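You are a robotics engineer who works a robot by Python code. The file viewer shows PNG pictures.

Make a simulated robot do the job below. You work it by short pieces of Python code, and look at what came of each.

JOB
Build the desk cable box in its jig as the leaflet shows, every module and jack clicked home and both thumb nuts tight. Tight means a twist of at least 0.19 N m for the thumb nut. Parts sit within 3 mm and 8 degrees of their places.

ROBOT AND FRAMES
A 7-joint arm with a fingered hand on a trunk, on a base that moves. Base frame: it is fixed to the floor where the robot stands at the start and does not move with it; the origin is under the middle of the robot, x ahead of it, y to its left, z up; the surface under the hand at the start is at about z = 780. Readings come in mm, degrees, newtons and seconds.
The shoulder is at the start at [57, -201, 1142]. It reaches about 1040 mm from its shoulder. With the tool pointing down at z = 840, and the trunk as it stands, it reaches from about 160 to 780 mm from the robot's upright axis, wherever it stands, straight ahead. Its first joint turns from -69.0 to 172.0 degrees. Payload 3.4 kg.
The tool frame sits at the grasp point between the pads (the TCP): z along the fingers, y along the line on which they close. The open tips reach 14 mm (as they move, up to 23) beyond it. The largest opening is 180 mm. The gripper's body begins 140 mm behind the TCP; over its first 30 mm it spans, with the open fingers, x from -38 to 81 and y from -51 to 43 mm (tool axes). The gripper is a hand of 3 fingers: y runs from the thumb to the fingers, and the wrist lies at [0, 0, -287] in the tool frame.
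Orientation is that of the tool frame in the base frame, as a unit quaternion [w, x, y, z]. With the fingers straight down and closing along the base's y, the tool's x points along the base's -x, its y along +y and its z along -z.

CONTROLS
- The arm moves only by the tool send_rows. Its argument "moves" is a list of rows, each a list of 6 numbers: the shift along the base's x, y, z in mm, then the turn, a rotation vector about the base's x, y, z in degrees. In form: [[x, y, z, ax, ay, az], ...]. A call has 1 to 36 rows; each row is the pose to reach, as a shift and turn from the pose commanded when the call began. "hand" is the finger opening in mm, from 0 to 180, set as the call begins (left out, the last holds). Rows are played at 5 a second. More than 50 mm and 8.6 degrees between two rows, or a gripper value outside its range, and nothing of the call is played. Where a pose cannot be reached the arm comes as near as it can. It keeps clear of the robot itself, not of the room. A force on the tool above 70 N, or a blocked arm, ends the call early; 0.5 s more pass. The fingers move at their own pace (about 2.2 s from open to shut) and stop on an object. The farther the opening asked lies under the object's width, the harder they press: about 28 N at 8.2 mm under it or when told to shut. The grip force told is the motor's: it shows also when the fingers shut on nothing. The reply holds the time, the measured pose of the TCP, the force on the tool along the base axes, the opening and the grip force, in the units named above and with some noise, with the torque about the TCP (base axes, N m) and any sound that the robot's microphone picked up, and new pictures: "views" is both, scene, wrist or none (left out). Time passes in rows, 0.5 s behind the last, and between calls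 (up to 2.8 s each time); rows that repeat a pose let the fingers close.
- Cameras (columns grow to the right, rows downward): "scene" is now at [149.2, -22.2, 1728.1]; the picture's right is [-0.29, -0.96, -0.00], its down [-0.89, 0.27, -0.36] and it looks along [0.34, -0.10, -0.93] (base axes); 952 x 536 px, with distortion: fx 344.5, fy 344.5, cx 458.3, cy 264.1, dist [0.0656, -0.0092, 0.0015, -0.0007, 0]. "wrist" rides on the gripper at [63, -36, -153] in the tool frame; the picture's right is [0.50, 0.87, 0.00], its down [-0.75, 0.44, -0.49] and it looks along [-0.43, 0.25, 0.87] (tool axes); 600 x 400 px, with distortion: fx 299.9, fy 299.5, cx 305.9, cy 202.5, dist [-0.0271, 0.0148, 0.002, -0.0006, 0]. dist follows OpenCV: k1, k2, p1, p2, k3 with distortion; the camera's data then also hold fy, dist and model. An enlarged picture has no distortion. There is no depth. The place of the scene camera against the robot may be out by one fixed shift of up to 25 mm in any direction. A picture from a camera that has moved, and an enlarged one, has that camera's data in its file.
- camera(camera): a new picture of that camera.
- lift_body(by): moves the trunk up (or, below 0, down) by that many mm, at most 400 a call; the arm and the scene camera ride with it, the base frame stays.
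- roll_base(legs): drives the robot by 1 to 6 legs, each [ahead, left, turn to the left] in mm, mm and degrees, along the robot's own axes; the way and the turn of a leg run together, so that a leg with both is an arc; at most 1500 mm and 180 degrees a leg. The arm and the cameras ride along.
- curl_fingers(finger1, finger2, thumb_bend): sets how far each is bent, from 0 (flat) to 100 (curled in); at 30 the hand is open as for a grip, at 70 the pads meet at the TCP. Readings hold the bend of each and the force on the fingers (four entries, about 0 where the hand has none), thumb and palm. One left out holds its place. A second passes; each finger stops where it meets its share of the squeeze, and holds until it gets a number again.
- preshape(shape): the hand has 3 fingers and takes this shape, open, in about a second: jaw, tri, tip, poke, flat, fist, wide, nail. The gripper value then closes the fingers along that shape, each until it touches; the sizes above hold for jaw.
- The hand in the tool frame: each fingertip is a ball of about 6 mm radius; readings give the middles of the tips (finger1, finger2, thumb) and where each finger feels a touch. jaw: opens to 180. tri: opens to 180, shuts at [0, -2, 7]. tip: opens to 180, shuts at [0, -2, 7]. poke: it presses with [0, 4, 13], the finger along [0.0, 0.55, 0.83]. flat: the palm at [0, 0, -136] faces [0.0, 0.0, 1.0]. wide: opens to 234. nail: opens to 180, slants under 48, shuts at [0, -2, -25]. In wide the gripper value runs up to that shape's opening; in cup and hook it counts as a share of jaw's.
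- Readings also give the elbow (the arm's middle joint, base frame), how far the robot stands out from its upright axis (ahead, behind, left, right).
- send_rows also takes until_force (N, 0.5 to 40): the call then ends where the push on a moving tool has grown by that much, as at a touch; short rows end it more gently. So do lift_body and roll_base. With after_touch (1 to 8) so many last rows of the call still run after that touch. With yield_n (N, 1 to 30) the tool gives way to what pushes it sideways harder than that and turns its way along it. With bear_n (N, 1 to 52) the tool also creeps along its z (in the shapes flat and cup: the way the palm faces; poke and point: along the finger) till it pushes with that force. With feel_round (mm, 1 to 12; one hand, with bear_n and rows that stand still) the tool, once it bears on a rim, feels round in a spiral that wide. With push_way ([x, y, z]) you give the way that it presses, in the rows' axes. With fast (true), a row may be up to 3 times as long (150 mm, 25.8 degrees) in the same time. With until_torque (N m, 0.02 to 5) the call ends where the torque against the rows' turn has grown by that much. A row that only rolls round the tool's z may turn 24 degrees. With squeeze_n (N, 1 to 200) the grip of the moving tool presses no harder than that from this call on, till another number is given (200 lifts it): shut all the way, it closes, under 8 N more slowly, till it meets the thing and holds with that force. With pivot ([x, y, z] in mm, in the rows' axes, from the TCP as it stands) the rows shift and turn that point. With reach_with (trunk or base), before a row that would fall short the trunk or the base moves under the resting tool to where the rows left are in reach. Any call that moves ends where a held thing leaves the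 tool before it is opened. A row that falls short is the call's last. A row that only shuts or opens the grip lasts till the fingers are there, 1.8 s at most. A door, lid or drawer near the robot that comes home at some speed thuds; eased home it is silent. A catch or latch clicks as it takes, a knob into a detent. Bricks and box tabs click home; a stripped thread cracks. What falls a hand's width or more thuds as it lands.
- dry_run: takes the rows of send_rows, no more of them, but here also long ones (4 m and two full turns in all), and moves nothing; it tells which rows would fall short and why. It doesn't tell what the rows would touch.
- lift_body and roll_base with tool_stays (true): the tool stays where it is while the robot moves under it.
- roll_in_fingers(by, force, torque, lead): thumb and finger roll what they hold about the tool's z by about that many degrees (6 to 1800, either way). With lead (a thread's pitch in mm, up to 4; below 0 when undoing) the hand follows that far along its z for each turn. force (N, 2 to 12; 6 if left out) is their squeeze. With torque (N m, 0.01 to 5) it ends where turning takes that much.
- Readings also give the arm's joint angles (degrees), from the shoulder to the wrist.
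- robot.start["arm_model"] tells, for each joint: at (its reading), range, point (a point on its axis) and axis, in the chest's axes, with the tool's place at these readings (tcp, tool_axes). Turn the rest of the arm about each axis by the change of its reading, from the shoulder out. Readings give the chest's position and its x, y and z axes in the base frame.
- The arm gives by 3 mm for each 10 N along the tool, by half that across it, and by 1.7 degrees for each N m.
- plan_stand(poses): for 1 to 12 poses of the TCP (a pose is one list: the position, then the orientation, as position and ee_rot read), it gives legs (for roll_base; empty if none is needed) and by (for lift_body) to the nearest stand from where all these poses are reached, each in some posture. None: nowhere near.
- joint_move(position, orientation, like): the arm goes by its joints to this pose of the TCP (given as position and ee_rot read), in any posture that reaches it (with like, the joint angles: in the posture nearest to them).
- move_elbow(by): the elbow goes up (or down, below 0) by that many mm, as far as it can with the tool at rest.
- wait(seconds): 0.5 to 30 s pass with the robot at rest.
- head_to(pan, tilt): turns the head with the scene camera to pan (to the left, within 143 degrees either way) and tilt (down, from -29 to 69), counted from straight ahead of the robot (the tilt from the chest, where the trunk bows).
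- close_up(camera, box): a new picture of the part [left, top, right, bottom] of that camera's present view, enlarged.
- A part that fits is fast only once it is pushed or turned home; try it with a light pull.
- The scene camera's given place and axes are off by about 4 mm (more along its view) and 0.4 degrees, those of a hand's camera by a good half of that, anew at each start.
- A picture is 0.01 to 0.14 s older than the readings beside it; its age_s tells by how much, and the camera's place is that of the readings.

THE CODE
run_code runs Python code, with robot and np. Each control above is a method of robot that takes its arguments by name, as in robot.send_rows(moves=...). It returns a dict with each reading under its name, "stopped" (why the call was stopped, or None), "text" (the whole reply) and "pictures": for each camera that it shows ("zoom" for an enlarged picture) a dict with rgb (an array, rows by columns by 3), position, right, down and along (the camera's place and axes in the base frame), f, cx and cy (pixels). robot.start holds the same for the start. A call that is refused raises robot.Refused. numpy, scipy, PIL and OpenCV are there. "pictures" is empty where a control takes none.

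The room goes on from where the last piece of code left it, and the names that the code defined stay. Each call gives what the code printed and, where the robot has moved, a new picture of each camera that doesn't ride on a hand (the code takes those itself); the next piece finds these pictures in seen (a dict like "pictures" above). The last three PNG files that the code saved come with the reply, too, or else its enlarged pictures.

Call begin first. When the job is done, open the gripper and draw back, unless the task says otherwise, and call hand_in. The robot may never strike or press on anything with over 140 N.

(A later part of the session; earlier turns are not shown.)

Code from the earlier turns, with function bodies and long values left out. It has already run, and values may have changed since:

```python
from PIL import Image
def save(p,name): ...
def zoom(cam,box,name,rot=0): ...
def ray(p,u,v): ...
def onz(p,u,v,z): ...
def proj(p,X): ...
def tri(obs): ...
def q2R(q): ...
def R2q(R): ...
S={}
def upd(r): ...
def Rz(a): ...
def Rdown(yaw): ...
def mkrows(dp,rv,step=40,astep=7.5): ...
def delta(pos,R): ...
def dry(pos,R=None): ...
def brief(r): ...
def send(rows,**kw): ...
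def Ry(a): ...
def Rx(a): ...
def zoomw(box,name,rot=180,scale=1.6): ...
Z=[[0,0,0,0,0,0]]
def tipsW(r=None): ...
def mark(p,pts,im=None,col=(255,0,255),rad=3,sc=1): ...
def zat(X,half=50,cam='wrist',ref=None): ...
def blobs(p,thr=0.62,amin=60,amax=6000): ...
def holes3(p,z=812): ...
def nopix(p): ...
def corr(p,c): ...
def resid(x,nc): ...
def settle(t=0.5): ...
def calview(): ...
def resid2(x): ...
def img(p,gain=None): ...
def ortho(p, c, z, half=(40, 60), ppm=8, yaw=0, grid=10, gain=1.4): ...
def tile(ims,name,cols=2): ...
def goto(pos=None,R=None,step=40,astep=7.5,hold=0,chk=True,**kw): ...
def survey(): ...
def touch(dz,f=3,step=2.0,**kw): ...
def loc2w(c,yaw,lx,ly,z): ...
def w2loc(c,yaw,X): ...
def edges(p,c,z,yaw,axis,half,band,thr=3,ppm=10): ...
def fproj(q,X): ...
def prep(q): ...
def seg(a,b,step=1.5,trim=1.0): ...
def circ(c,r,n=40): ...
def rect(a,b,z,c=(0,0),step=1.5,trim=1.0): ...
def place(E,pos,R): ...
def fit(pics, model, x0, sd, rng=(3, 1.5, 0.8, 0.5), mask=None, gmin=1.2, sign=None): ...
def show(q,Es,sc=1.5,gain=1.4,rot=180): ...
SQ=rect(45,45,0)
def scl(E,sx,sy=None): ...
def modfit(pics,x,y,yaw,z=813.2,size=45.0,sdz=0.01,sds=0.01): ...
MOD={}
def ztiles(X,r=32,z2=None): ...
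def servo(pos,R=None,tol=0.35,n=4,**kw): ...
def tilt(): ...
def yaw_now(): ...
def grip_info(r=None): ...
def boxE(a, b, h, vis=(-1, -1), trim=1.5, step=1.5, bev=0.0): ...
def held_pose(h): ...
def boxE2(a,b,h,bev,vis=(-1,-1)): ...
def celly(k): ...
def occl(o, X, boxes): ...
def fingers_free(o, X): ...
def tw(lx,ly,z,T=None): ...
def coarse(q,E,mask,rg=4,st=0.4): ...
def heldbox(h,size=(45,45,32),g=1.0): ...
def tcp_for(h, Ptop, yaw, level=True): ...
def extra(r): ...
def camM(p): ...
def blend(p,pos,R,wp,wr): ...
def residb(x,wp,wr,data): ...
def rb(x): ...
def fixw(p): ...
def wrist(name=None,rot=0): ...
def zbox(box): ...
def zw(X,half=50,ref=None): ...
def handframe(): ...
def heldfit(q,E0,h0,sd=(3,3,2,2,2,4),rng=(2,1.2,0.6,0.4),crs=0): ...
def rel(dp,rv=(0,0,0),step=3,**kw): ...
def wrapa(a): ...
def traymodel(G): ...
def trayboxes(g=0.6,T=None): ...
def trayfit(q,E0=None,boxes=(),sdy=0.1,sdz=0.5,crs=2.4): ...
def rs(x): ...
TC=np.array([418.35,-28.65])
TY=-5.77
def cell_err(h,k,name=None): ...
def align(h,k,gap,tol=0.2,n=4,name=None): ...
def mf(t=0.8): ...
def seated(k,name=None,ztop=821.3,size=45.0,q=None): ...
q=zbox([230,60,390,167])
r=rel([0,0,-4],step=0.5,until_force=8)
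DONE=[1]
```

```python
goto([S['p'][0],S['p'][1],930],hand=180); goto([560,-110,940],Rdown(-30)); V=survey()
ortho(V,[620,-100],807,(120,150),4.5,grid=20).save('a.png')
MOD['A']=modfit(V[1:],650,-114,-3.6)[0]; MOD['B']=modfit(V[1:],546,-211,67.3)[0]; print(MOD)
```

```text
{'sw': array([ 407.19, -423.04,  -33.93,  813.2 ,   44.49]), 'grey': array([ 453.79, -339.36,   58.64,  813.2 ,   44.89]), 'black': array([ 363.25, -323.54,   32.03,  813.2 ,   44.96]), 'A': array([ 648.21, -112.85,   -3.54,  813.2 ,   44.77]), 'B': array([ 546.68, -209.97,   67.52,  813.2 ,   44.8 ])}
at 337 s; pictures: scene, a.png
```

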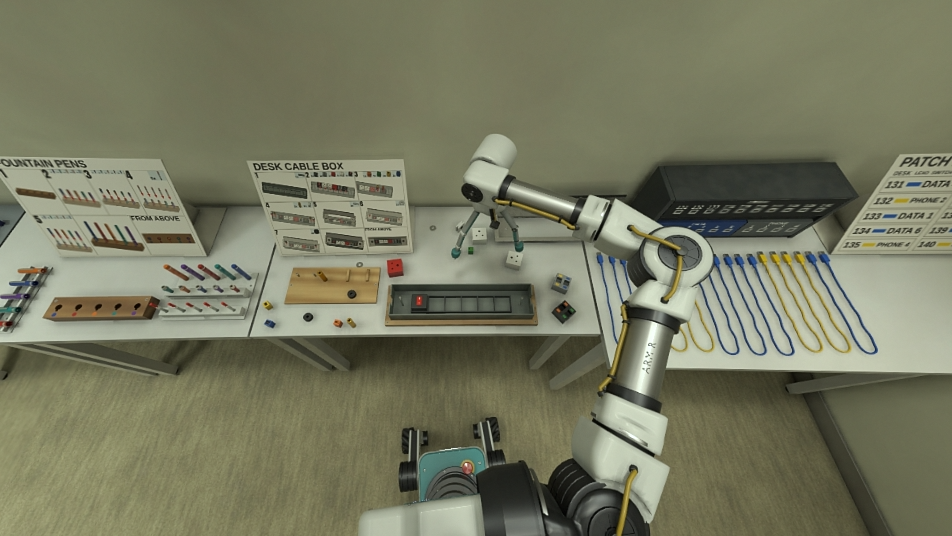

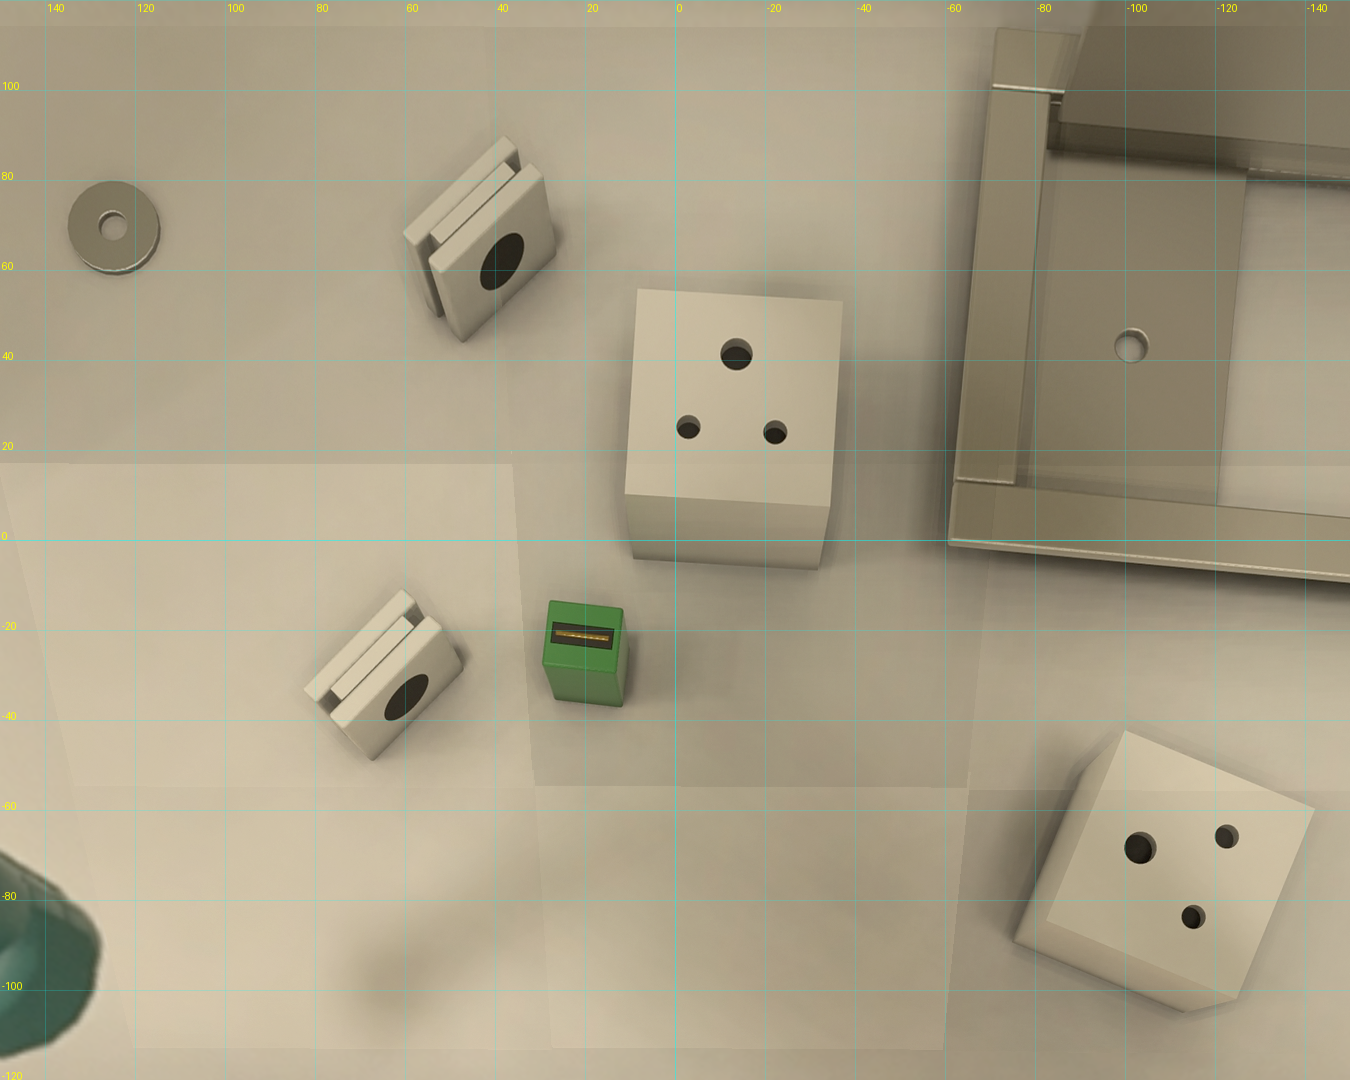

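```python
def turn_to(yaw,pos=None):
    # turn about z the way the wrist allows, keeping count of the unwrapped yaw
    cur=S.get('yaw',yaw_now()); cur=cur+wrapa(yaw_now()-cur); d=yaw-cur
    n=int(np.ceil(abs(d)/120)) or 1; p0=S['p'].copy(); p1=p0 if pos is None else np.array(pos,float)
    for i in range(1,n+1):
        r=goto(p0+(p1-p0)*i/n,Rdown(cur+d*i/n),step=35)
        if r['stopped']: raise RuntimeError(r['stopped'])
    S['yaw']=yaw
def pick_module(p,flip=False,op=68,zg=817.0,name='a.png'):
    x,y,ya=p[:3]; hy=ya-180*flip
    turn_to(hy,[x,y,max(S['p'][2],900)]); send(Z*2,hand=op)
    goto([x,y,850],Rdown(hy),step=20); settle(0.7)
    q=ztiles([x,y,813],36); p,info,E=modfit(q,x,y,ya); print('see',p,info)
    d=np.r_[p[:2]-S['bp'][:2],0]; rel(d,[0,0,wrapa(p[2]-180*flip-yaw_now())])
    r=rel([0,0,zg+2-S['bp'][2]],step=5,until_force=3)
    if r['stopped']: raise RuntimeError('touch on the way down')
    settle(0.7); q=ztiles([x,y,813],36); p,info,E=modfit(q,*p[:3],sdz=2); print('see',p,info,S['bp'])
    d=np.r_[p[:2]-S['bp'][:2],(zg-813.2)-(S['bp'][2]-(p[3]+813.2)/2)]; rel(d); settle(0.5)
    r=send(Z*8,hand=0,squeeze_n=10); extra(r); settle(1.0); print(grip_info())
    rel([0,0,12],step=3); rel([0,0,50],step=12); settle(1.0); print(grip_info())
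    return inhand(flip,name)
def inhand(flip,name='a.png',h0=None):
    q=ztiles(S['p']+[0,0,-4],40,S['p'][2]-36)
    h0=np.array([-1,4.5,-4.2,0,0,0]) if h0 is None else h0
    h,info,E=heldfit(q,SQ,h0,sd=(3,3,1,0.01,0.01,3),rng=(1.2,0.8,0.5),crs=4.5)
    h,info,E=heldfit(q,boxE(45,45,32),h,sd=(3,3,2,2,2,3),rng=(1.0,0.6,0.4)); print('in hand',h,info)
    if name: show(q,[E],1.6,1.5).save(name)
    return h
S['yaw']=-30
h=pick_module(MOD['B'])
```

```text
see [ 546.9  -210.96   67.55  813.2    44.75] {'n': 103, 'inl': 103, 'med': 0.006}
see [ 546.22 -210.75   67.52  812.41   45.  ] {'n': 103, 'inl': 103, 'med': 0.007} [ 545.91 -211.24  818.42]
w=46.2 g=9.8 ff=[9.3, 9.0, 0.0, 0.1] tips=[[26.2, 15.2, 7.3], [-25.6, 14.3, 7.2], [0.3, -25.3, 5.6]] touch=[[22.1, 15.3, 6.6], [-22.8, 13.7, 7.0], [-0.1, -21.5, 5.9]] F=[-0.09, -0.15, -0.3]
w=46.1 g=9.8 ff=[9.9, 9.7, 0.0, 0.1] tips=[[26.2, 15.2, 7.3], [-26.3, 15.6, 7.1], [0.3, -25.3, 5.6]] touch=[[23.2, 15.6, 7.1], [-21.5, 15.4, 7.3], [-0.9, -20.7, 6.0]] F=[-0.29, 0.0, -0.44]
in hand [-0.08  1.99 -3.22 -0.77 -0.3  -0.37] {'n': 146, 'inl': 145, 'med': 0.008}
at 357 s; pictures: scene, a.png
```

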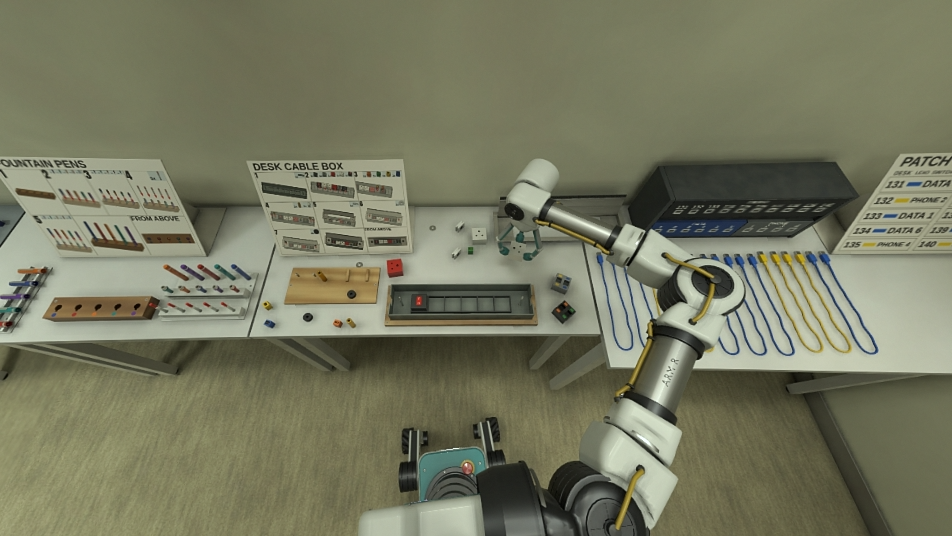

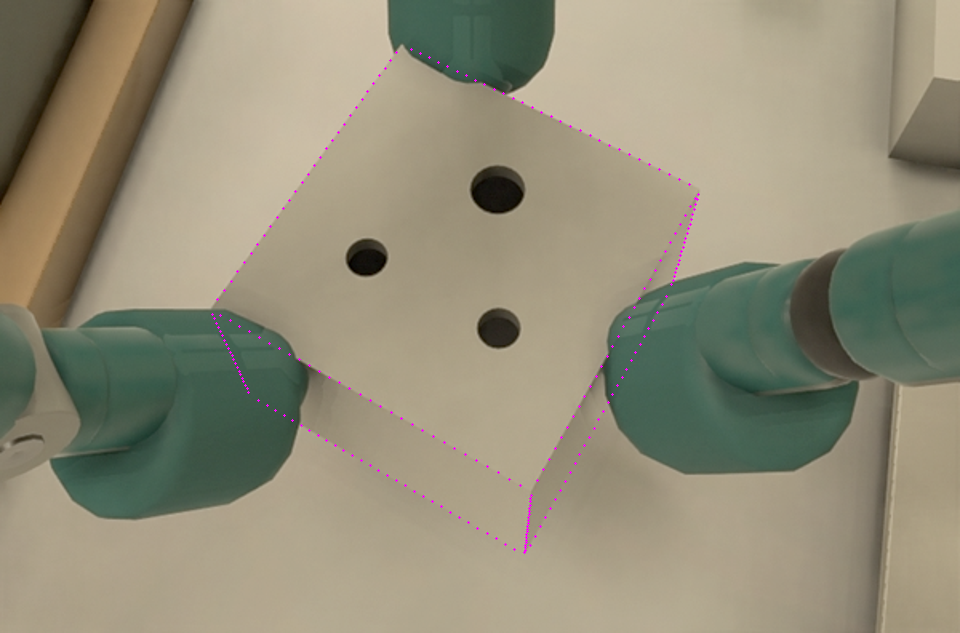

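```python
def insert_module(h,k,flip=False):
    hy=TY-180*flip
    P,R=tcp_for(h,tw(0,celly(k),895),hy)
    if S['p'][2]<P[2]-3: goto([S['p'][0],S['p'][1],P[2]])
    turn_to(hy,P); P,R=tcp_for(h,tw(0,celly(k),855),hy); goto(P,R,step=15); settle(0.7)
    q=ztiles(S['p']+[0,0,-4],40,S['p'][2]-36)
    h2,info,E=heldfit(q,boxE(45,45,32),h,sd=(1,1,0.05,0.3,0.3,1),rng=(1.0,0.6,0.4)); print('in hand',h2,info)
    if info['inl']>80: h=h2
    align(h,k,10,tol=0.8,n=2)
    for attempt in range(4):
        e,dy,tl,z=cell_err(h,k)
        rel([e[0]*0.7,e[1]*0.7,2.5-z],step=2,until_force=3)
        for i in range(3):
            e,dy,tl,z=cell_err(h,k)
            if np.linalg.norm(e)<0.35: break
            rel([e[0]*0.6,e[1]*0.6,0])
        else: e,dy,tl,z=cell_err(h,k)
        n=int((z+3.6)/0.6)
        r=send([[e[0]*0.5,e[1]*0.5,-i*0.6,0,0,0] for i in range(1,n+1)],until_force=3); extra(r)
        e,dy,tl,z=cell_err(h,k); print(grip_info())
        if z<-1.6: return h,True
        rel([0,0,3.5],step=1.5)
    return h,False
h,ok=insert_module(h,2); print(ok)
q=zbox([210,70,410,204]); img(q,1.6).resize((1200,792),Image.BICUBIC).rotate(180).save('a.png')
```

```text
in hand [ 0.12  2.29 -3.13  0.09 -0.14 -1.06] {'n': 153, 'inl': 150, 'med': 0.013}
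err [ 0.28 -1.57] dyaw 0.88 tilt [-0.62 -0.03] gap 22.6 tray [419.68 -28.77  -5.81  -0.88] 380 413
err [0.69 0.33] dyaw -0.18 tilt [-0.33  0.22] gap 10.4 tray [418.74 -28.24  -5.81   0.07] 352 382
err [0.66 0.35] dyaw -0.18 tilt [-0.33  0.22] gap 10.5 tray [418.71 -28.22  -5.8    0.07] 350 385
err [ 1.65 -0.01] dyaw -0.19 tilt [-0.32  0.25] gap 2.9 tray [419.36 -28.45  -5.8   -0.81] 337 357
err [ 0.59 -0.16] dyaw -0.18 tilt [-0.28  0.3 ] gap 2.7 tray [419.1  -28.69  -5.86  -0.61] 326 346
err [ 0.56 -0.13] dyaw -0.17 tilt [-0.28  0.3 ] gap 2.8 tray [419.08 -28.66  -5.85  -0.63] 328 349
err [-0.41  0.79] dyaw -0.15 tilt [-0.28  0.23] gap 2.6 tray [419.17 -28.24  -5.79  -1.45] 329 359
err [-0.05  0.41] dyaw -0.18 tilt [-0.31  0.22] gap -2.8 tray [418.4  -28.88  -5.85  -0.49] 303 337
w=44.0 g=10.0 ff=[10.8, 10.2, 0.1, 0.1] tips=[[26.3, 16.1, 7.1], [-26.3, 15.6, 7.1], [0.4, -24.9, 7.2]] touch=[[23.9, 16.3, 6.2], [-21.9, 15.1, 6.7], [-0.6, -19.4, 7.2]] F=[-0.63, 0.42, 1.96]
True
at 375 s; pictures: scene, a.png
```

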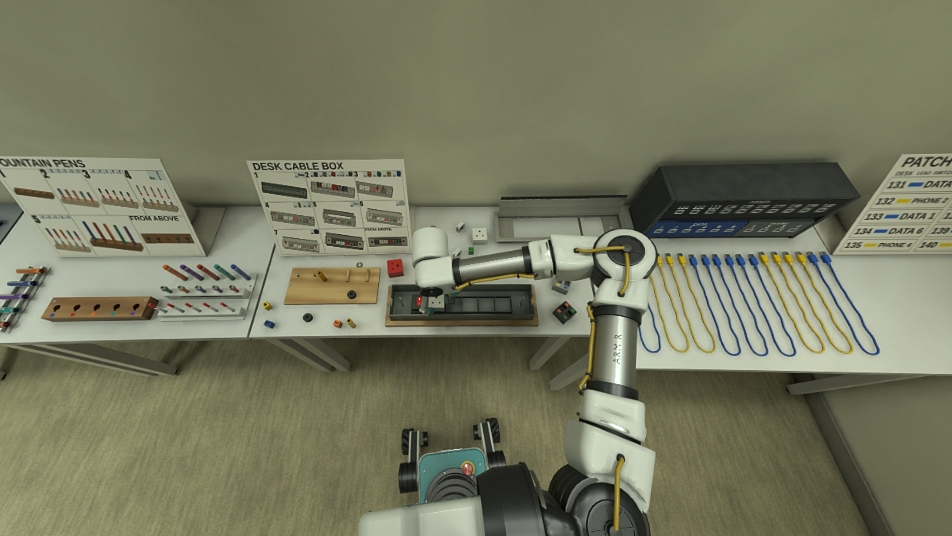

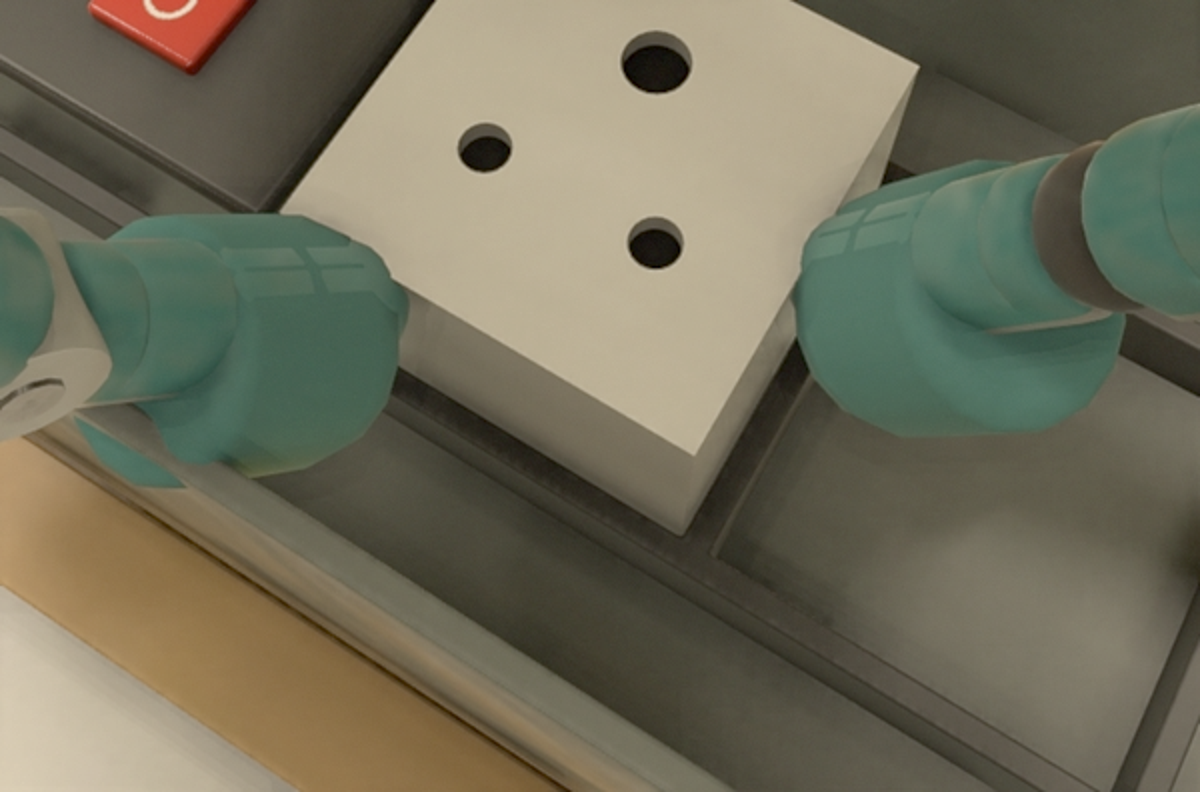

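```python
def release_module():
    r=send(Z*5,hand=53); extra(r); f1=r['finger forces'][:2]
    r=send([[0,0,i*1.5,0,0,0] for i in range(1,13)]); extra(r); print('release',f1,r['finger forces'][:2])
def press(zmin,fmax=24,fafter=17,dz=2,step=0.5):
    snapped=False
    for i in range(14):
        r=send(mkrows(np.array([0,0,-dz]),np.zeros(3),step),until_force=12); 
        hs=[l for l in r['text'].split('\n') if l.startswith('heard')]
        f,t_=mf(0.5); hs+=[l for l in S['r']['text'].split('\n') if l.startswith('heard')]
        print('  z %.1f'%S['p'][2],f,hs)
        snapped|=any('snap' in x or 'click' in x for x in hs)
        if (snapped and f[2]>fafter) or f[2]>fmax or S['p'][2]<zmin: break
    return snapped
def press_module(k,flip=False,op=26,off=0):
    hy=TY-180*flip
    send(Z*4,hand=op,squeeze_n=200); settle()
    goto(tw(0,celly(k)+off,849),Rdown(hy),step=5)
    r=touch(-10,3,1.0); print('touch',S['p'])
    sn=press(831)
    rel([0,0,12],step=3); rel([0,0,35],step=10); send(Z*3,hand=120); settle(0.8)
    seated(k,'a.png',ztop=820); DONE.append(k); return sn
release_module(); press_module(2)
```

```text
release [0.8, 0.4] [0.0, 0.0]
  ! stopped in row 9: the force on the tool changed by as much as was asked; the commanded pose now lies on the row's line, as far along as the tool got
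touch [425.2  44.5 844.6]
  z 844.1 [0.17 0.27 2.6 ] []
  z 842.4 [0.77 0.52 3.9 ] []
  z 839.9 [-0.21 -0.91  5.87] []
  z 840.6 [-0.67 -0.28  8.88] []
  z 837.1 [0.25 0.46 9.73] []
  z 840.0 [-0.33  0.29  6.13] []
  z 839.6 [ 0.23  1.01 10.54] []
  z 839.5 [-0.22  0.39 13.17] []
  z 838.5 [-0.03  1.26 11.58] []
  z 834.6 [-0.96 -0.49 14.01] ['heard: snap']
  z 834.7 [-2.17 -0.13 17.64] []
cell 2 top z 822.3 [-0.35 -0.07] {'n': 113, 'inl': 111, 'med': 0.079} tray [417.84 -29.4   -5.82   0.06] 569
at 408 s; pictures: scene, a.png
```

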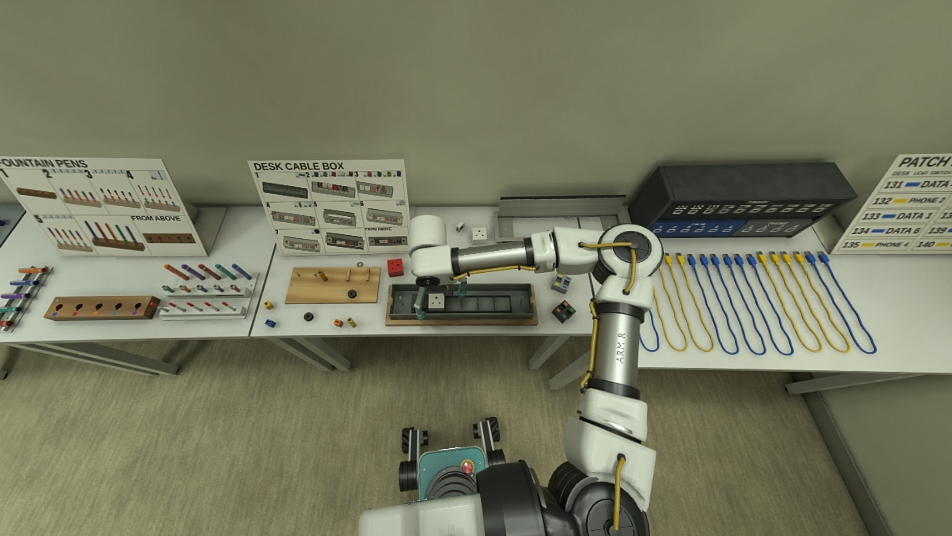

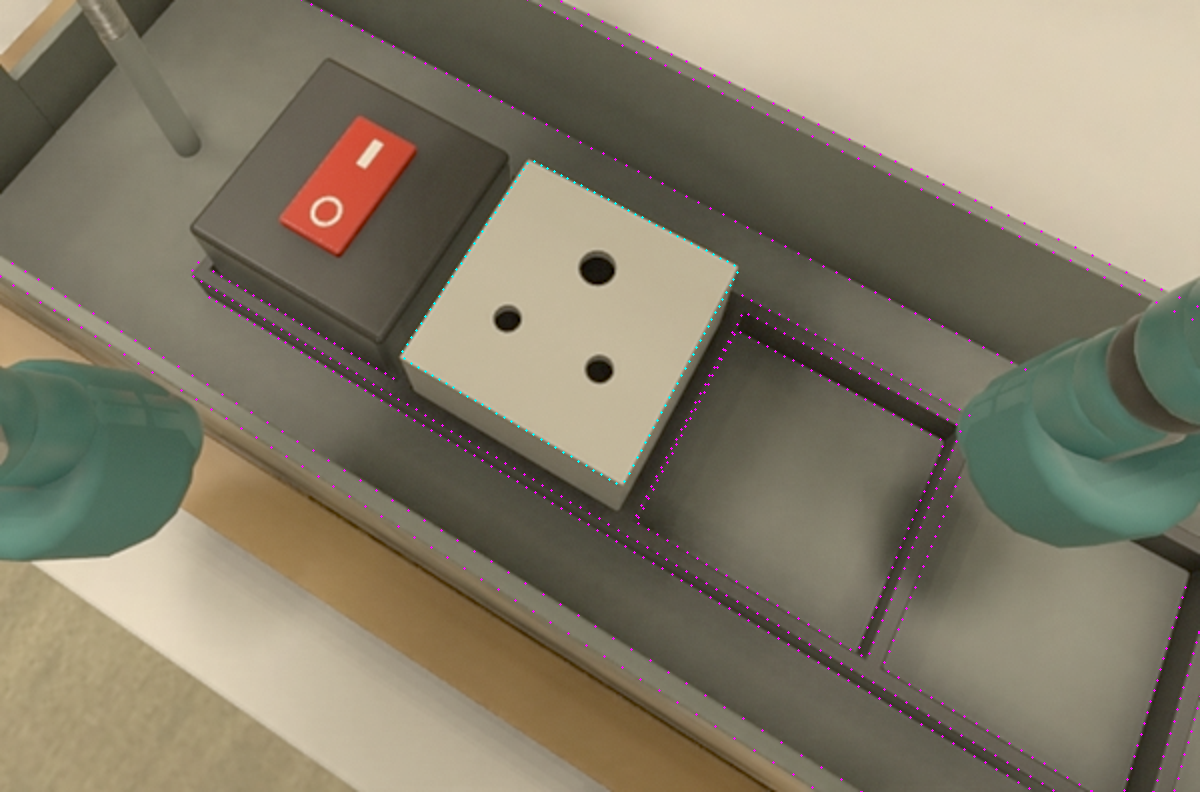

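```python
goto([S['p'][0],S['p'][1],910])
h=pick_module(MOD['A'],op=65)
```

```text
see [ 648.25 -113.33   -3.57  813.2    44.7 ] {'n': 100, 'inl': 100, 'med': 0.005}
see [ 649.48 -112.99   -3.5   811.82   45.  ] {'n': 112, 'inl': 112, 'med': 0.006} [ 648.82 -113.6   818.93]
w=44.5 g=10.1 ff=[9.0, 9.0, 0.0, 0.1] tips=[[26.6, 15.1, 7.2], [-26.2, 15.3, 7.2], [0.2, -24.4, 7.6]] touch=[[22.5, 15.7, 7.3], [-21.8, 14.9, 7.3], [-0.4, -20.6, 6.7]] F=[0.0, -0.06, -0.01]
w=44.2 g=10.0 ff=[10.1, 10.3, 0.0, 0.0] tips=[[25.9, 16.5, 7.0], [-25.9, 16.3, 6.8], [0.4, -24.3, 7.1]] touch=[[22.7, 16.1, 7.3], [-22.0, 16.1, 6.6], [0.2, -19.5, 6.7]] F=[-0.03, 0.08, -0.18]
in hand [ 0.12  2.53 -3.86 -0.77  0.05 -0.01] {'n': 133, 'inl': 131, 'med': 0.013}
at 427 s; pictures: scene, a.png
```

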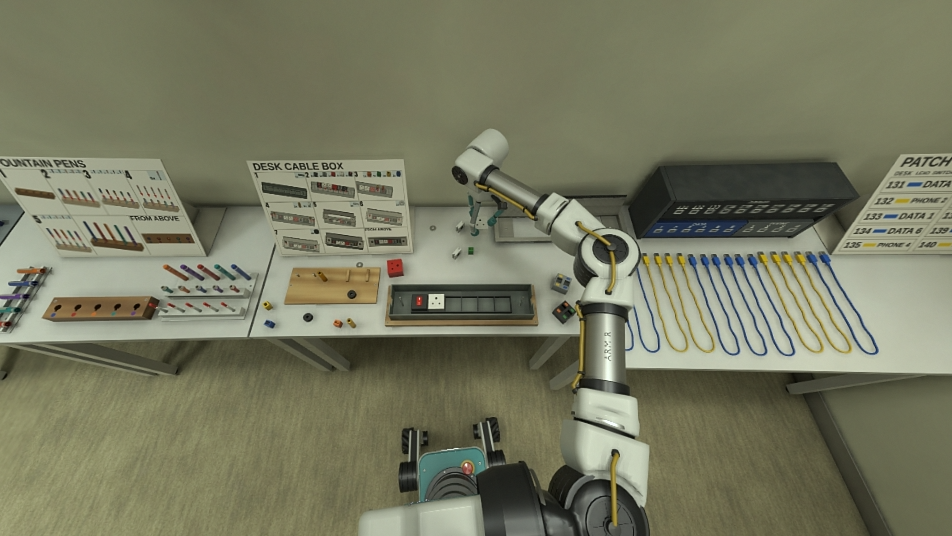

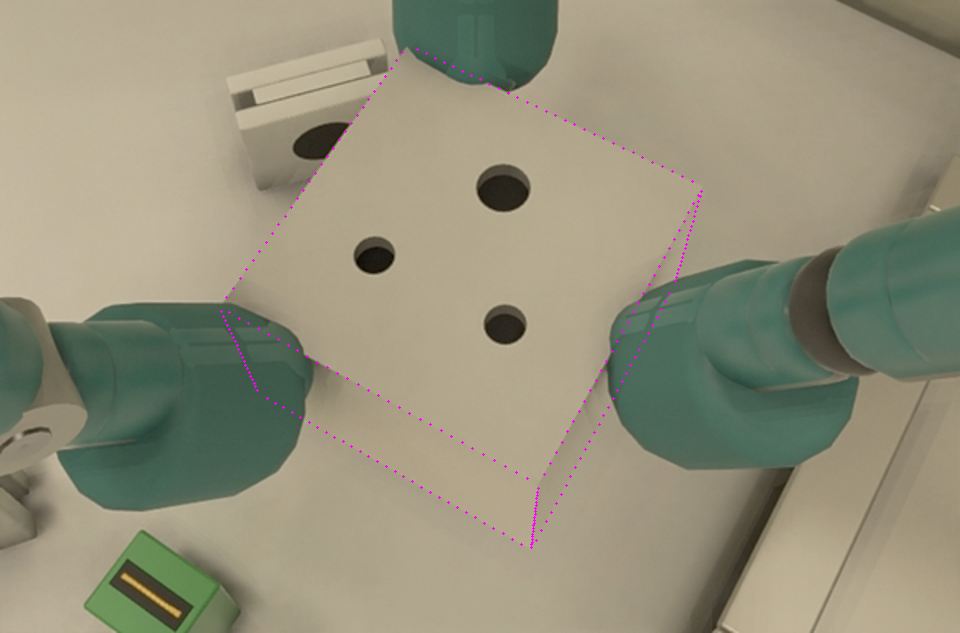

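```python
def press(zmin,fmax=26,fafter=17,dz=2,step=0.5):
    snapped=False
    for i in range(16):
        r=send(mkrows(np.array([0,0,-dz]),np.zeros(3),step))
        hs=[l for l in r['text'].split('\n') if l.startswith('heard')]
        f,t_=mf(0.5); hs+=[l for l in S['r']['text'].split('\n') if l.startswith('heard')]
        print('  z %.1f'%S['p'][2],f,hs,r['stopped'] or '')
        snapped|=any('snap' in x or 'click' in x for x in hs)
        if (snapped and f[2]>fafter) or f[2]>fmax or S['p'][2]<zmin: break
    return snapped
h,ok=insert_module(h,3); print(ok)
if ok: release_module(); print(press_module(3))
```

```text
! stopped in row 7: the held thing left the tool; the commanded pose is now the measured one
Traceback (most recent call last):
  File "code61", line 12, in <module>
    h,ok=insert_module(h,3); print(ok)
         ~~~~~~~~~~~~~^^^^^
  File "code58", line 6, in insert_module
    turn_to(hy,P); P,R=tcp_for(h,tw(0,celly(k),855),hy); goto(P,R,step=15); settle(0.7)
    ~~~~~~~^^^^^^
  File "code57", line 8, in turn_to
    if r['stopped']: raise RuntimeError(r['stopped'])
                     ^^^^^^^^^^^^^^^^^^^^^^^^^^^^^^^^
RuntimeError: stopped in row 7: the held thing left the tool; the commanded pose is now the measured one
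at 430 s; pictures: scene
```

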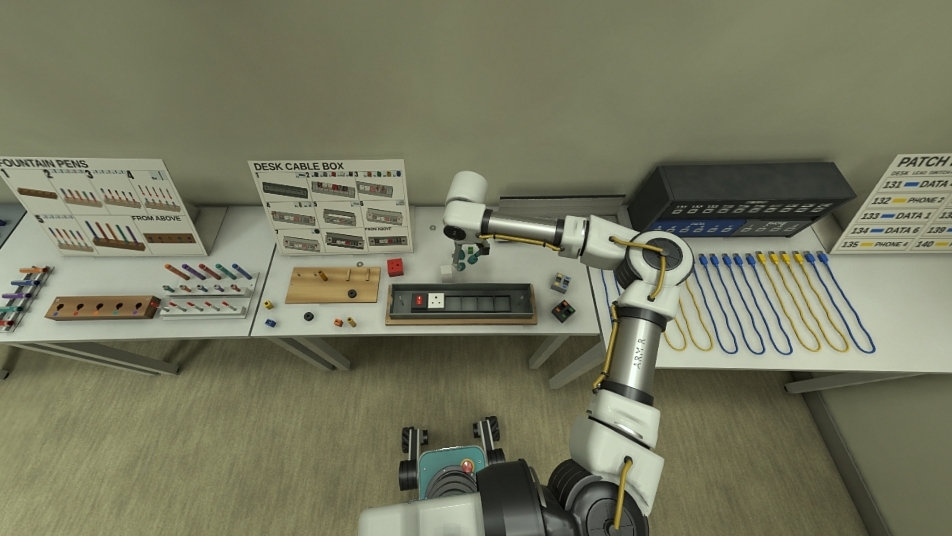

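```python
print(S['r']['text'])
goto([S['p'][0],S['p'][1],940],hand=180,step=15); goto([490,-20,945],Rdown(-30),step=20); V=survey(); img(V[0],1.3).rotate(180).save('b.png')
ortho(V,[570,-10],807,(130,150),4.2,grid=20).save('a.png')
```

```text
time_s: 429.5
position: [510.6, -48.3, 897.4]
ee_rot: [0.0, 0.04, 0.999, 0.0]
force: [0.3, -0.7, 0.4]
torque: [0.02, -0.02, 0.01]
gripper_width: 15.0
grasp_force: 0.1
shape: jaw
bend: [67.0, 67.0, 66.0]
finger forces: [0.0, 0.0, 0.0, 0.0, 0.0, 0.0]
fingertips: [[12.2, 7.1, 7.2], [-10.6, 6.6, 7.3], [0.3, -14.6, 7.0]]
joint angles: [107.0, 33.0, -101.2, 103.2, 97.9, -83.1, -16.6]
elbow: [283.5, -338.4, 1227.9]
joints allow a turn about the tool's z of: [190.0, -150.0]
trunk travel left (down, up): [-274.0, 269.0]
robot x, y, heading: [-97.1, 45.8, 0.2]
stands out: [672.0, 284.0, 271.0, 461.0]
chest position: [-63.8, 43.2, 1166.9]
chest axes: [[0.9948, -0.0001, -0.1022], [0.0004, 1.0, 0.0034], [0.1022, -0.0034, 0.9948]]
head pan, tilt: [-6.0, 62.1]
stopped in row 7: the held thing left the tool; the commanded pose is now the measured one
at 434 s; pictures: scene, b.png, a.png
```

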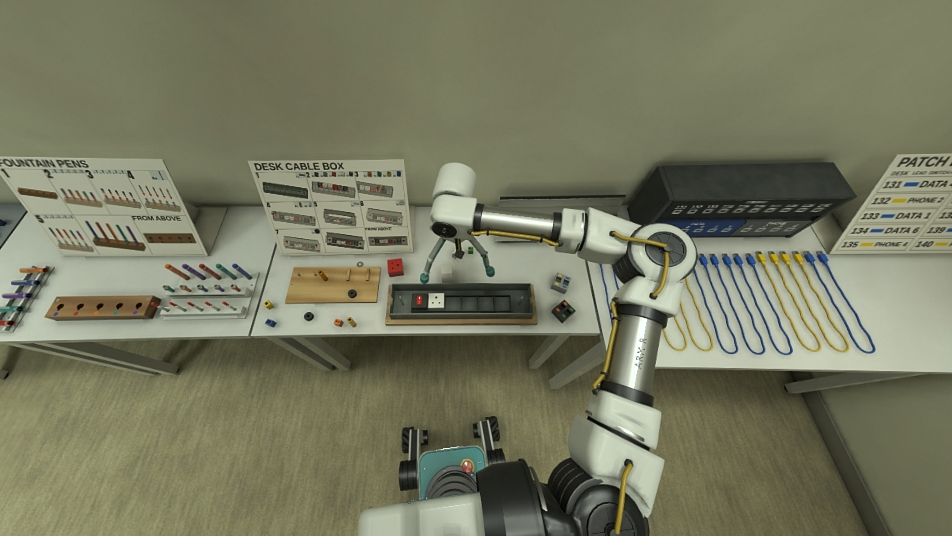

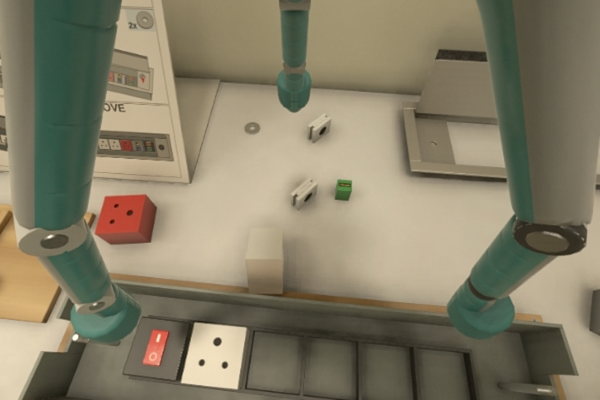

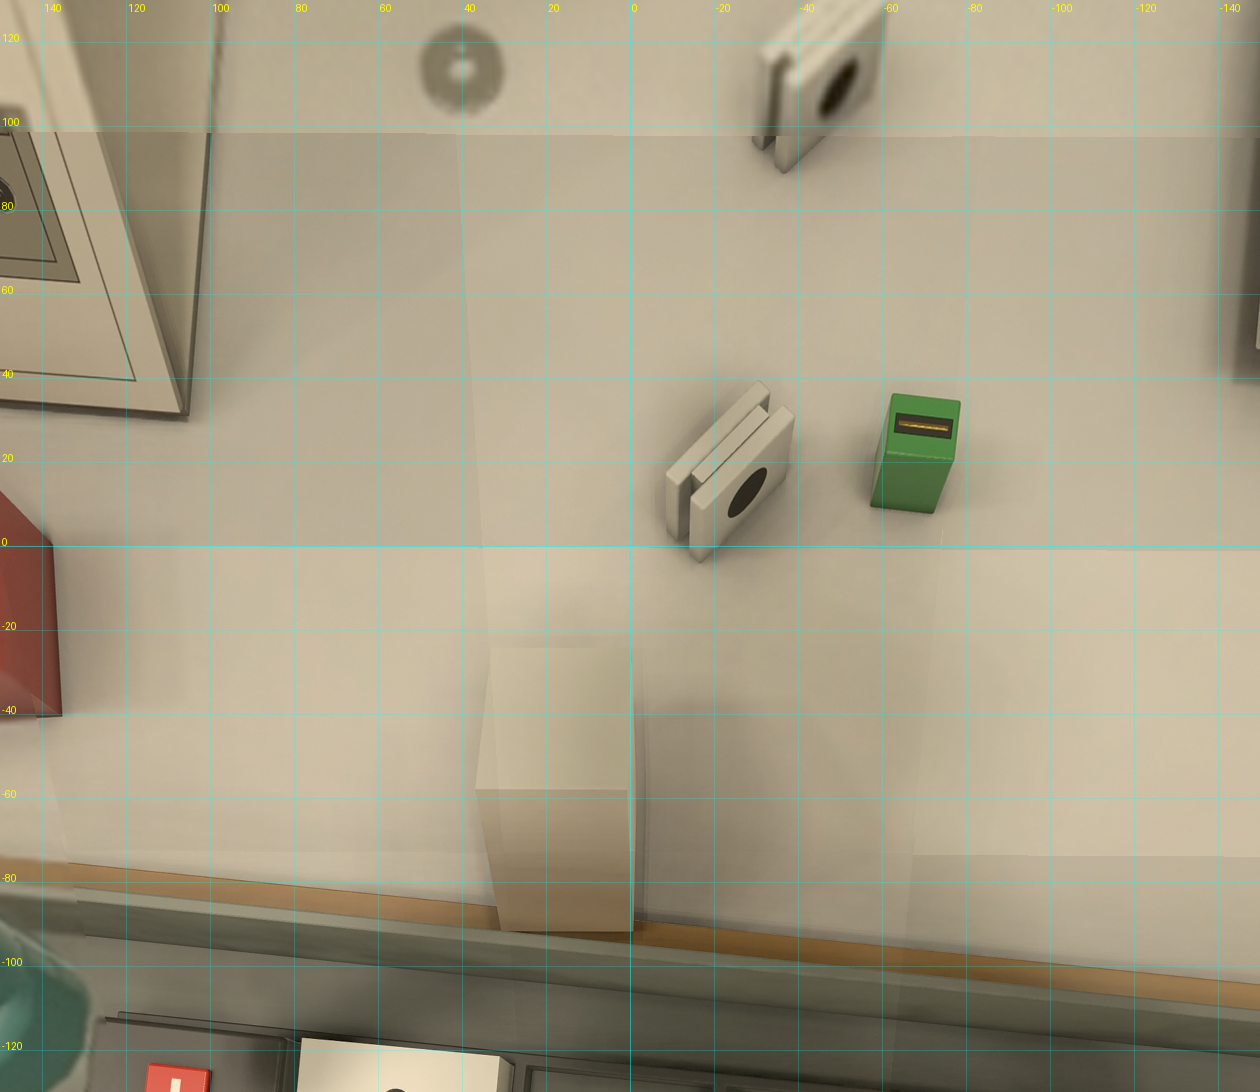

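```python
Xf=np.array([515,8,810.])
goto([530,-60,915],Rdown(50),step=25); settle(0.8); F1=zw(Xf,70); print(F1['position'])
goto([520,0,940],Rdown(-35)); goto([520,50,915],Rdown(-120),step=25); S['yaw']=-120; settle(0.8); F2=zw(Xf,70); print(F2['position'])
tile([img(F1,1.3).resize((900,594)),img(F2,1.3).resize((900,594))],'a.png')
```

```text
[ 514.25 -127.98 1065.35]
[ 519.9   117.84 1064.72]
at 444 s; pictures: scene, a.png
```

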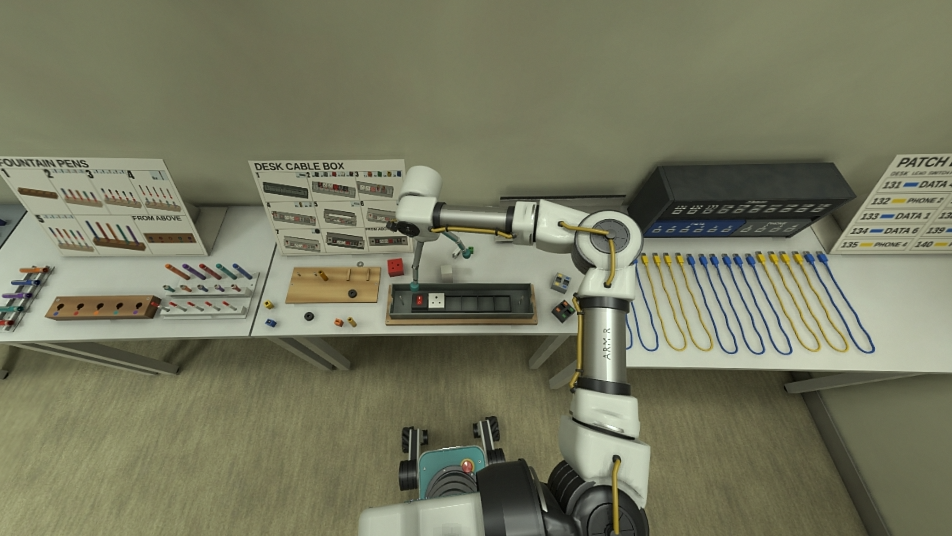

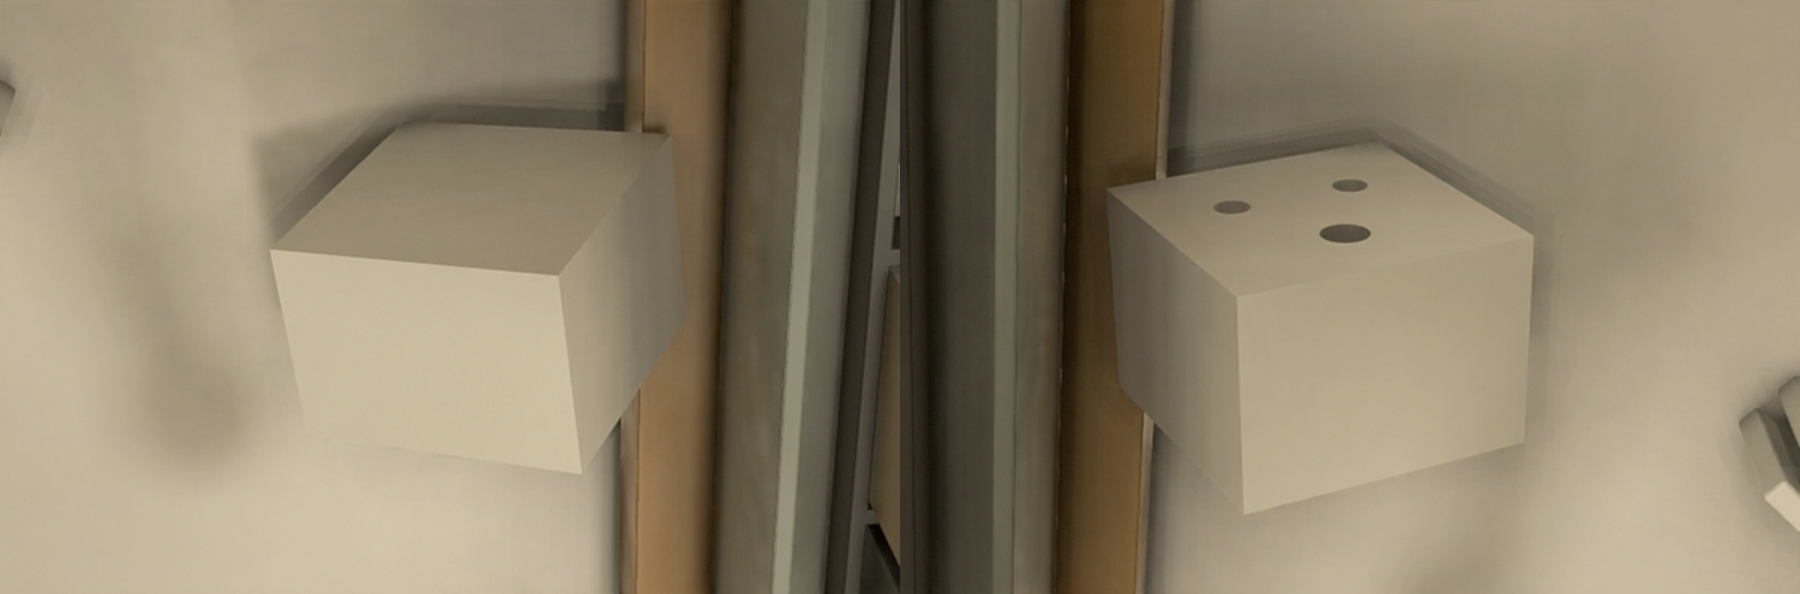

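```python
def t2(a,b): return tri([(F1,a[0]/1.5,a[1]/1.5),(F2,b[0]/1.5,b[1]/1.5)])
for a_,b_ in (((558,275),(344,513)),((582,473),(337,296)),((271,251),(625,442)),((305,433),(633,235)),((686,320),(208,187))): print(t2(a_,b_))
print(onz(F1,398/1.5,125/1.5,781.2),onz(F2,482/1.5,141/1.5,781.2))
print(w2loc(TC,TY,onz(F2,260/1.5,100/1.5,793)))
```

```text
(array([500.61,  -9.74, 842.02]), array([0.37, 0.37]))
(array([500.72,  22.  , 842.1 ]), array([0.41, 0.41]))
(array([539.75,  -9.73, 821.  ]), array([0.46, 0.46]))
(array([539.97,  21.9 , 820.52]), array([0.1, 0.1]))
(array([479.3 ,  22.25, 803.25]), array([0.49, 0.49]))
[518.96  -9.22 781.2 ] [519.33  21.83 781.2 ]
[61.97 67.19]
at 444 s; pictures: none, as the robot has not moved
```

```python
turn_to(90,[521,6,915]); send(Z*4,hand=52); 
goto([521,6.1,865],Rdown(90),step=15); settle(0.7); wrist(); print(S['bp'])
rel([521-S['bp'][0],6.1-S['bp'][1],0])
r=rel([0,0,817-S['bp'][2]],step=3,until_force=3); settle(); wrist('a.png',180); print(S['bp'],grip_info())
```

```text
[521.74   6.49 864.79]
[521.52   5.88 817.44] w=52.0 g=0.0 ff=[0.0, 0.1, 0.0, 0.1] tips=[[27.7, 16.3, 6.8], [-28.1, 16.0, 6.3], [-0.6, -31.5, 7.1]] touch=None F=[-0.33, -0.04, 0.13]
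at 461 s; pictures: scene, a.png
```

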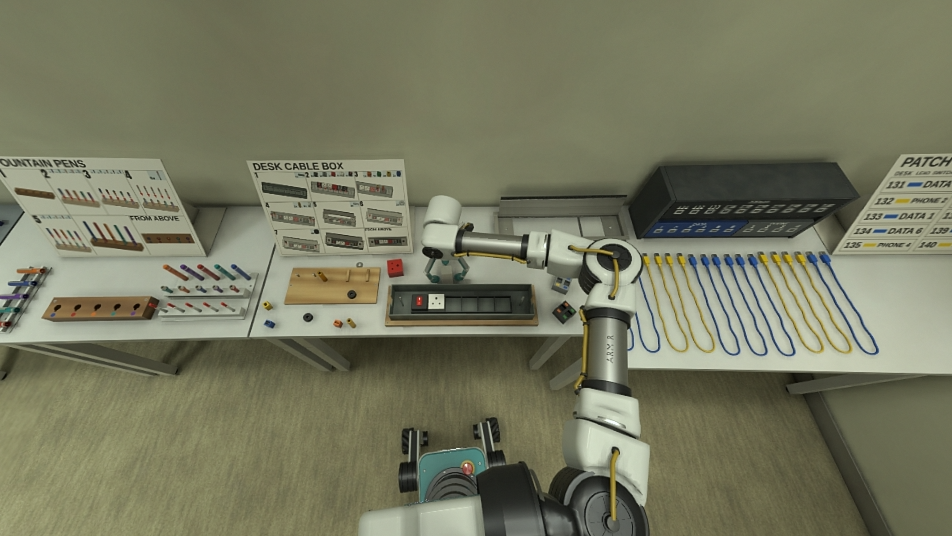

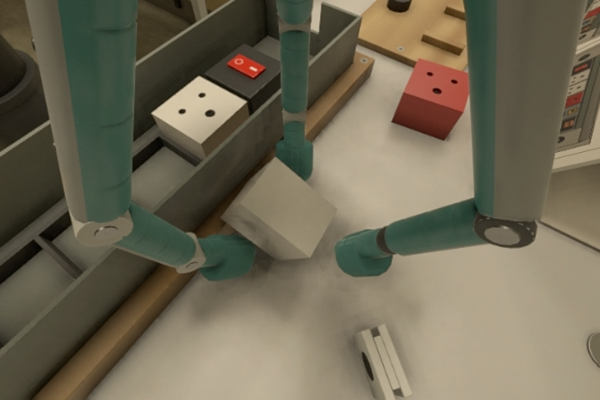

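```python
r=send(Z*8,hand=0,squeeze_n=10); extra(r); settle(1); print(grip_info())
rel([3,0,12],step=1.5); settle(1); print(grip_info()); wrist('a.png',180);
```

```text
w=27.7 g=10.7 ff=[10.2, 10.2, 0.1, 0.0] tips=[[18.2, 11.1, 7.0], [-21.2, 11.9, 5.9], [-0.2, -14.7, 6.3]] touch=[[14.8, 11.5, 6.9], [-16.8, 12.1, 7.0], [0.7, -10.8, 4.0]] F=[1.0, -0.1, 1.05]
w=26.8 g=9.9 ff=[10.9, 10.8, 0.0, 0.1] tips=[[18.2, 10.9, 7.0], [-21.0, 13.0, 6.9], [-0.7, -14.8, 7.0]] touch=[[15.0, 10.9, 7.2], [-17.4, 12.9, 7.0], [-0.2, -10.5, 4.6]] F=[0.07, -0.08, -0.4]
at 468 s; pictures: scene, a.png
```

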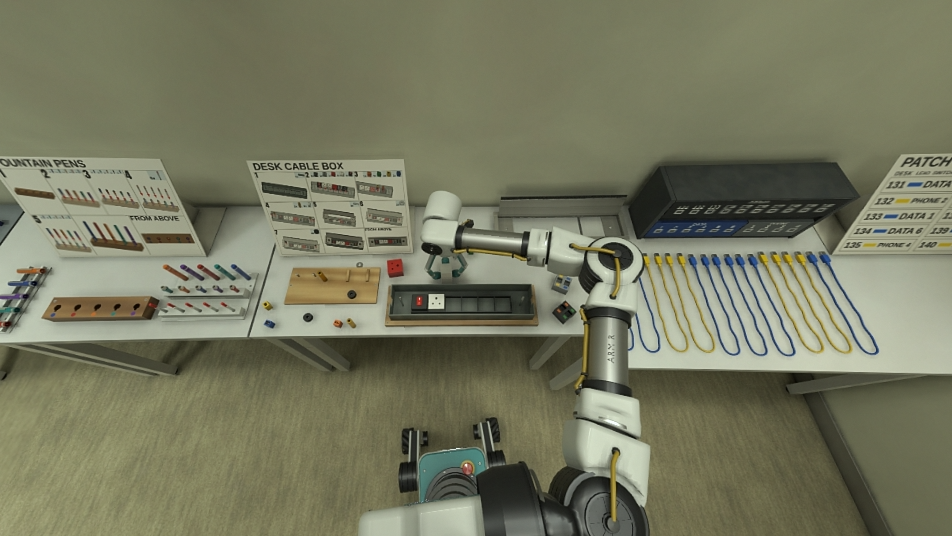

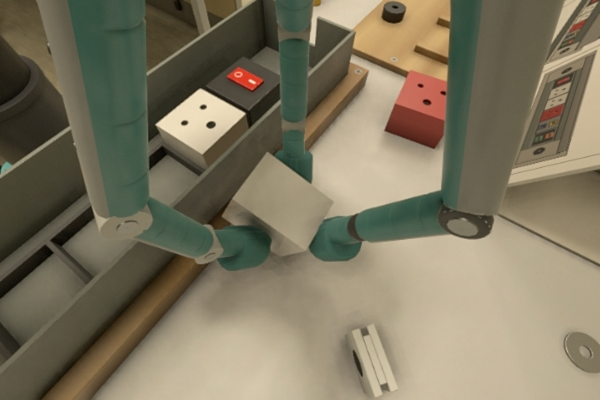

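```python
rel([4,-170,3],step=10); rel([27,-5,0],step=6)
r=send(mkrows(np.zeros(3),np.array([0,-27.,0]),10,3),pivot=[-12.,0,-7.]); extra(r); settle(); print(S['p'],grip_info())
r=touch(-32,2.5,1.0); settle(); print(S['p'],grip_info()); wrist('b.png',180)
r=send(Z*6,hand=60); extra(r); print(grip_info())
d=-S['R'].apply([0,0,1]); rel(d*45,step=5); rel([0,0,40],step=10); goto([550,-170,915],Rdown(60),hand=150); S['yaw']=60; V=survey()
ortho(V,[540,-170],826,(60,80),7).save('a.png')
```

```text
[ 550.8 -168.9  835.8] w=26.8 g=9.9 ff=[10.9, 10.8, 0.1, 0.1] tips=[[18.2, 10.9, 7.0], [-21.0, 13.0, 6.9], [-0.7, -14.1, 7.3]] touch=[[14.9, 11.1, 6.7], [-17.3, 13.7, 6.7], [0.4, -11.1, 4.9]] F=[-0.35, -0.24, -0.04]
  ! stopped in row 27: the force on the tool changed by as much as was asked; the commanded pose now lies on the row's line, as far along as the tool got
[ 549.2 -168.   814.3] w=26.8 g=9.2 ff=[11.8, 11.0, 0.0, 0.1] tips=[[18.2, 10.9, 7.0], [-21.0, 11.9, 6.9], [0.5, -14.9, 6.9]] touch=[[15.5, 10.5, 6.6], [-18.2, 12.4, 7.7], [0.0, -10.6, 3.7]] F=[-0.04, 0.04, 0.98]
w=61.1 g=0.1 ff=[0.0, 0.0, 0.0, 0.1] tips=[[32.2, 18.3, 6.8], [-32.0, 18.2, 7.4], [0.5, -35.7, 7.0]] touch=None F=[0.09, -0.01, 0.25]
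at 492 s; pictures: scene, b.png, a.png
```

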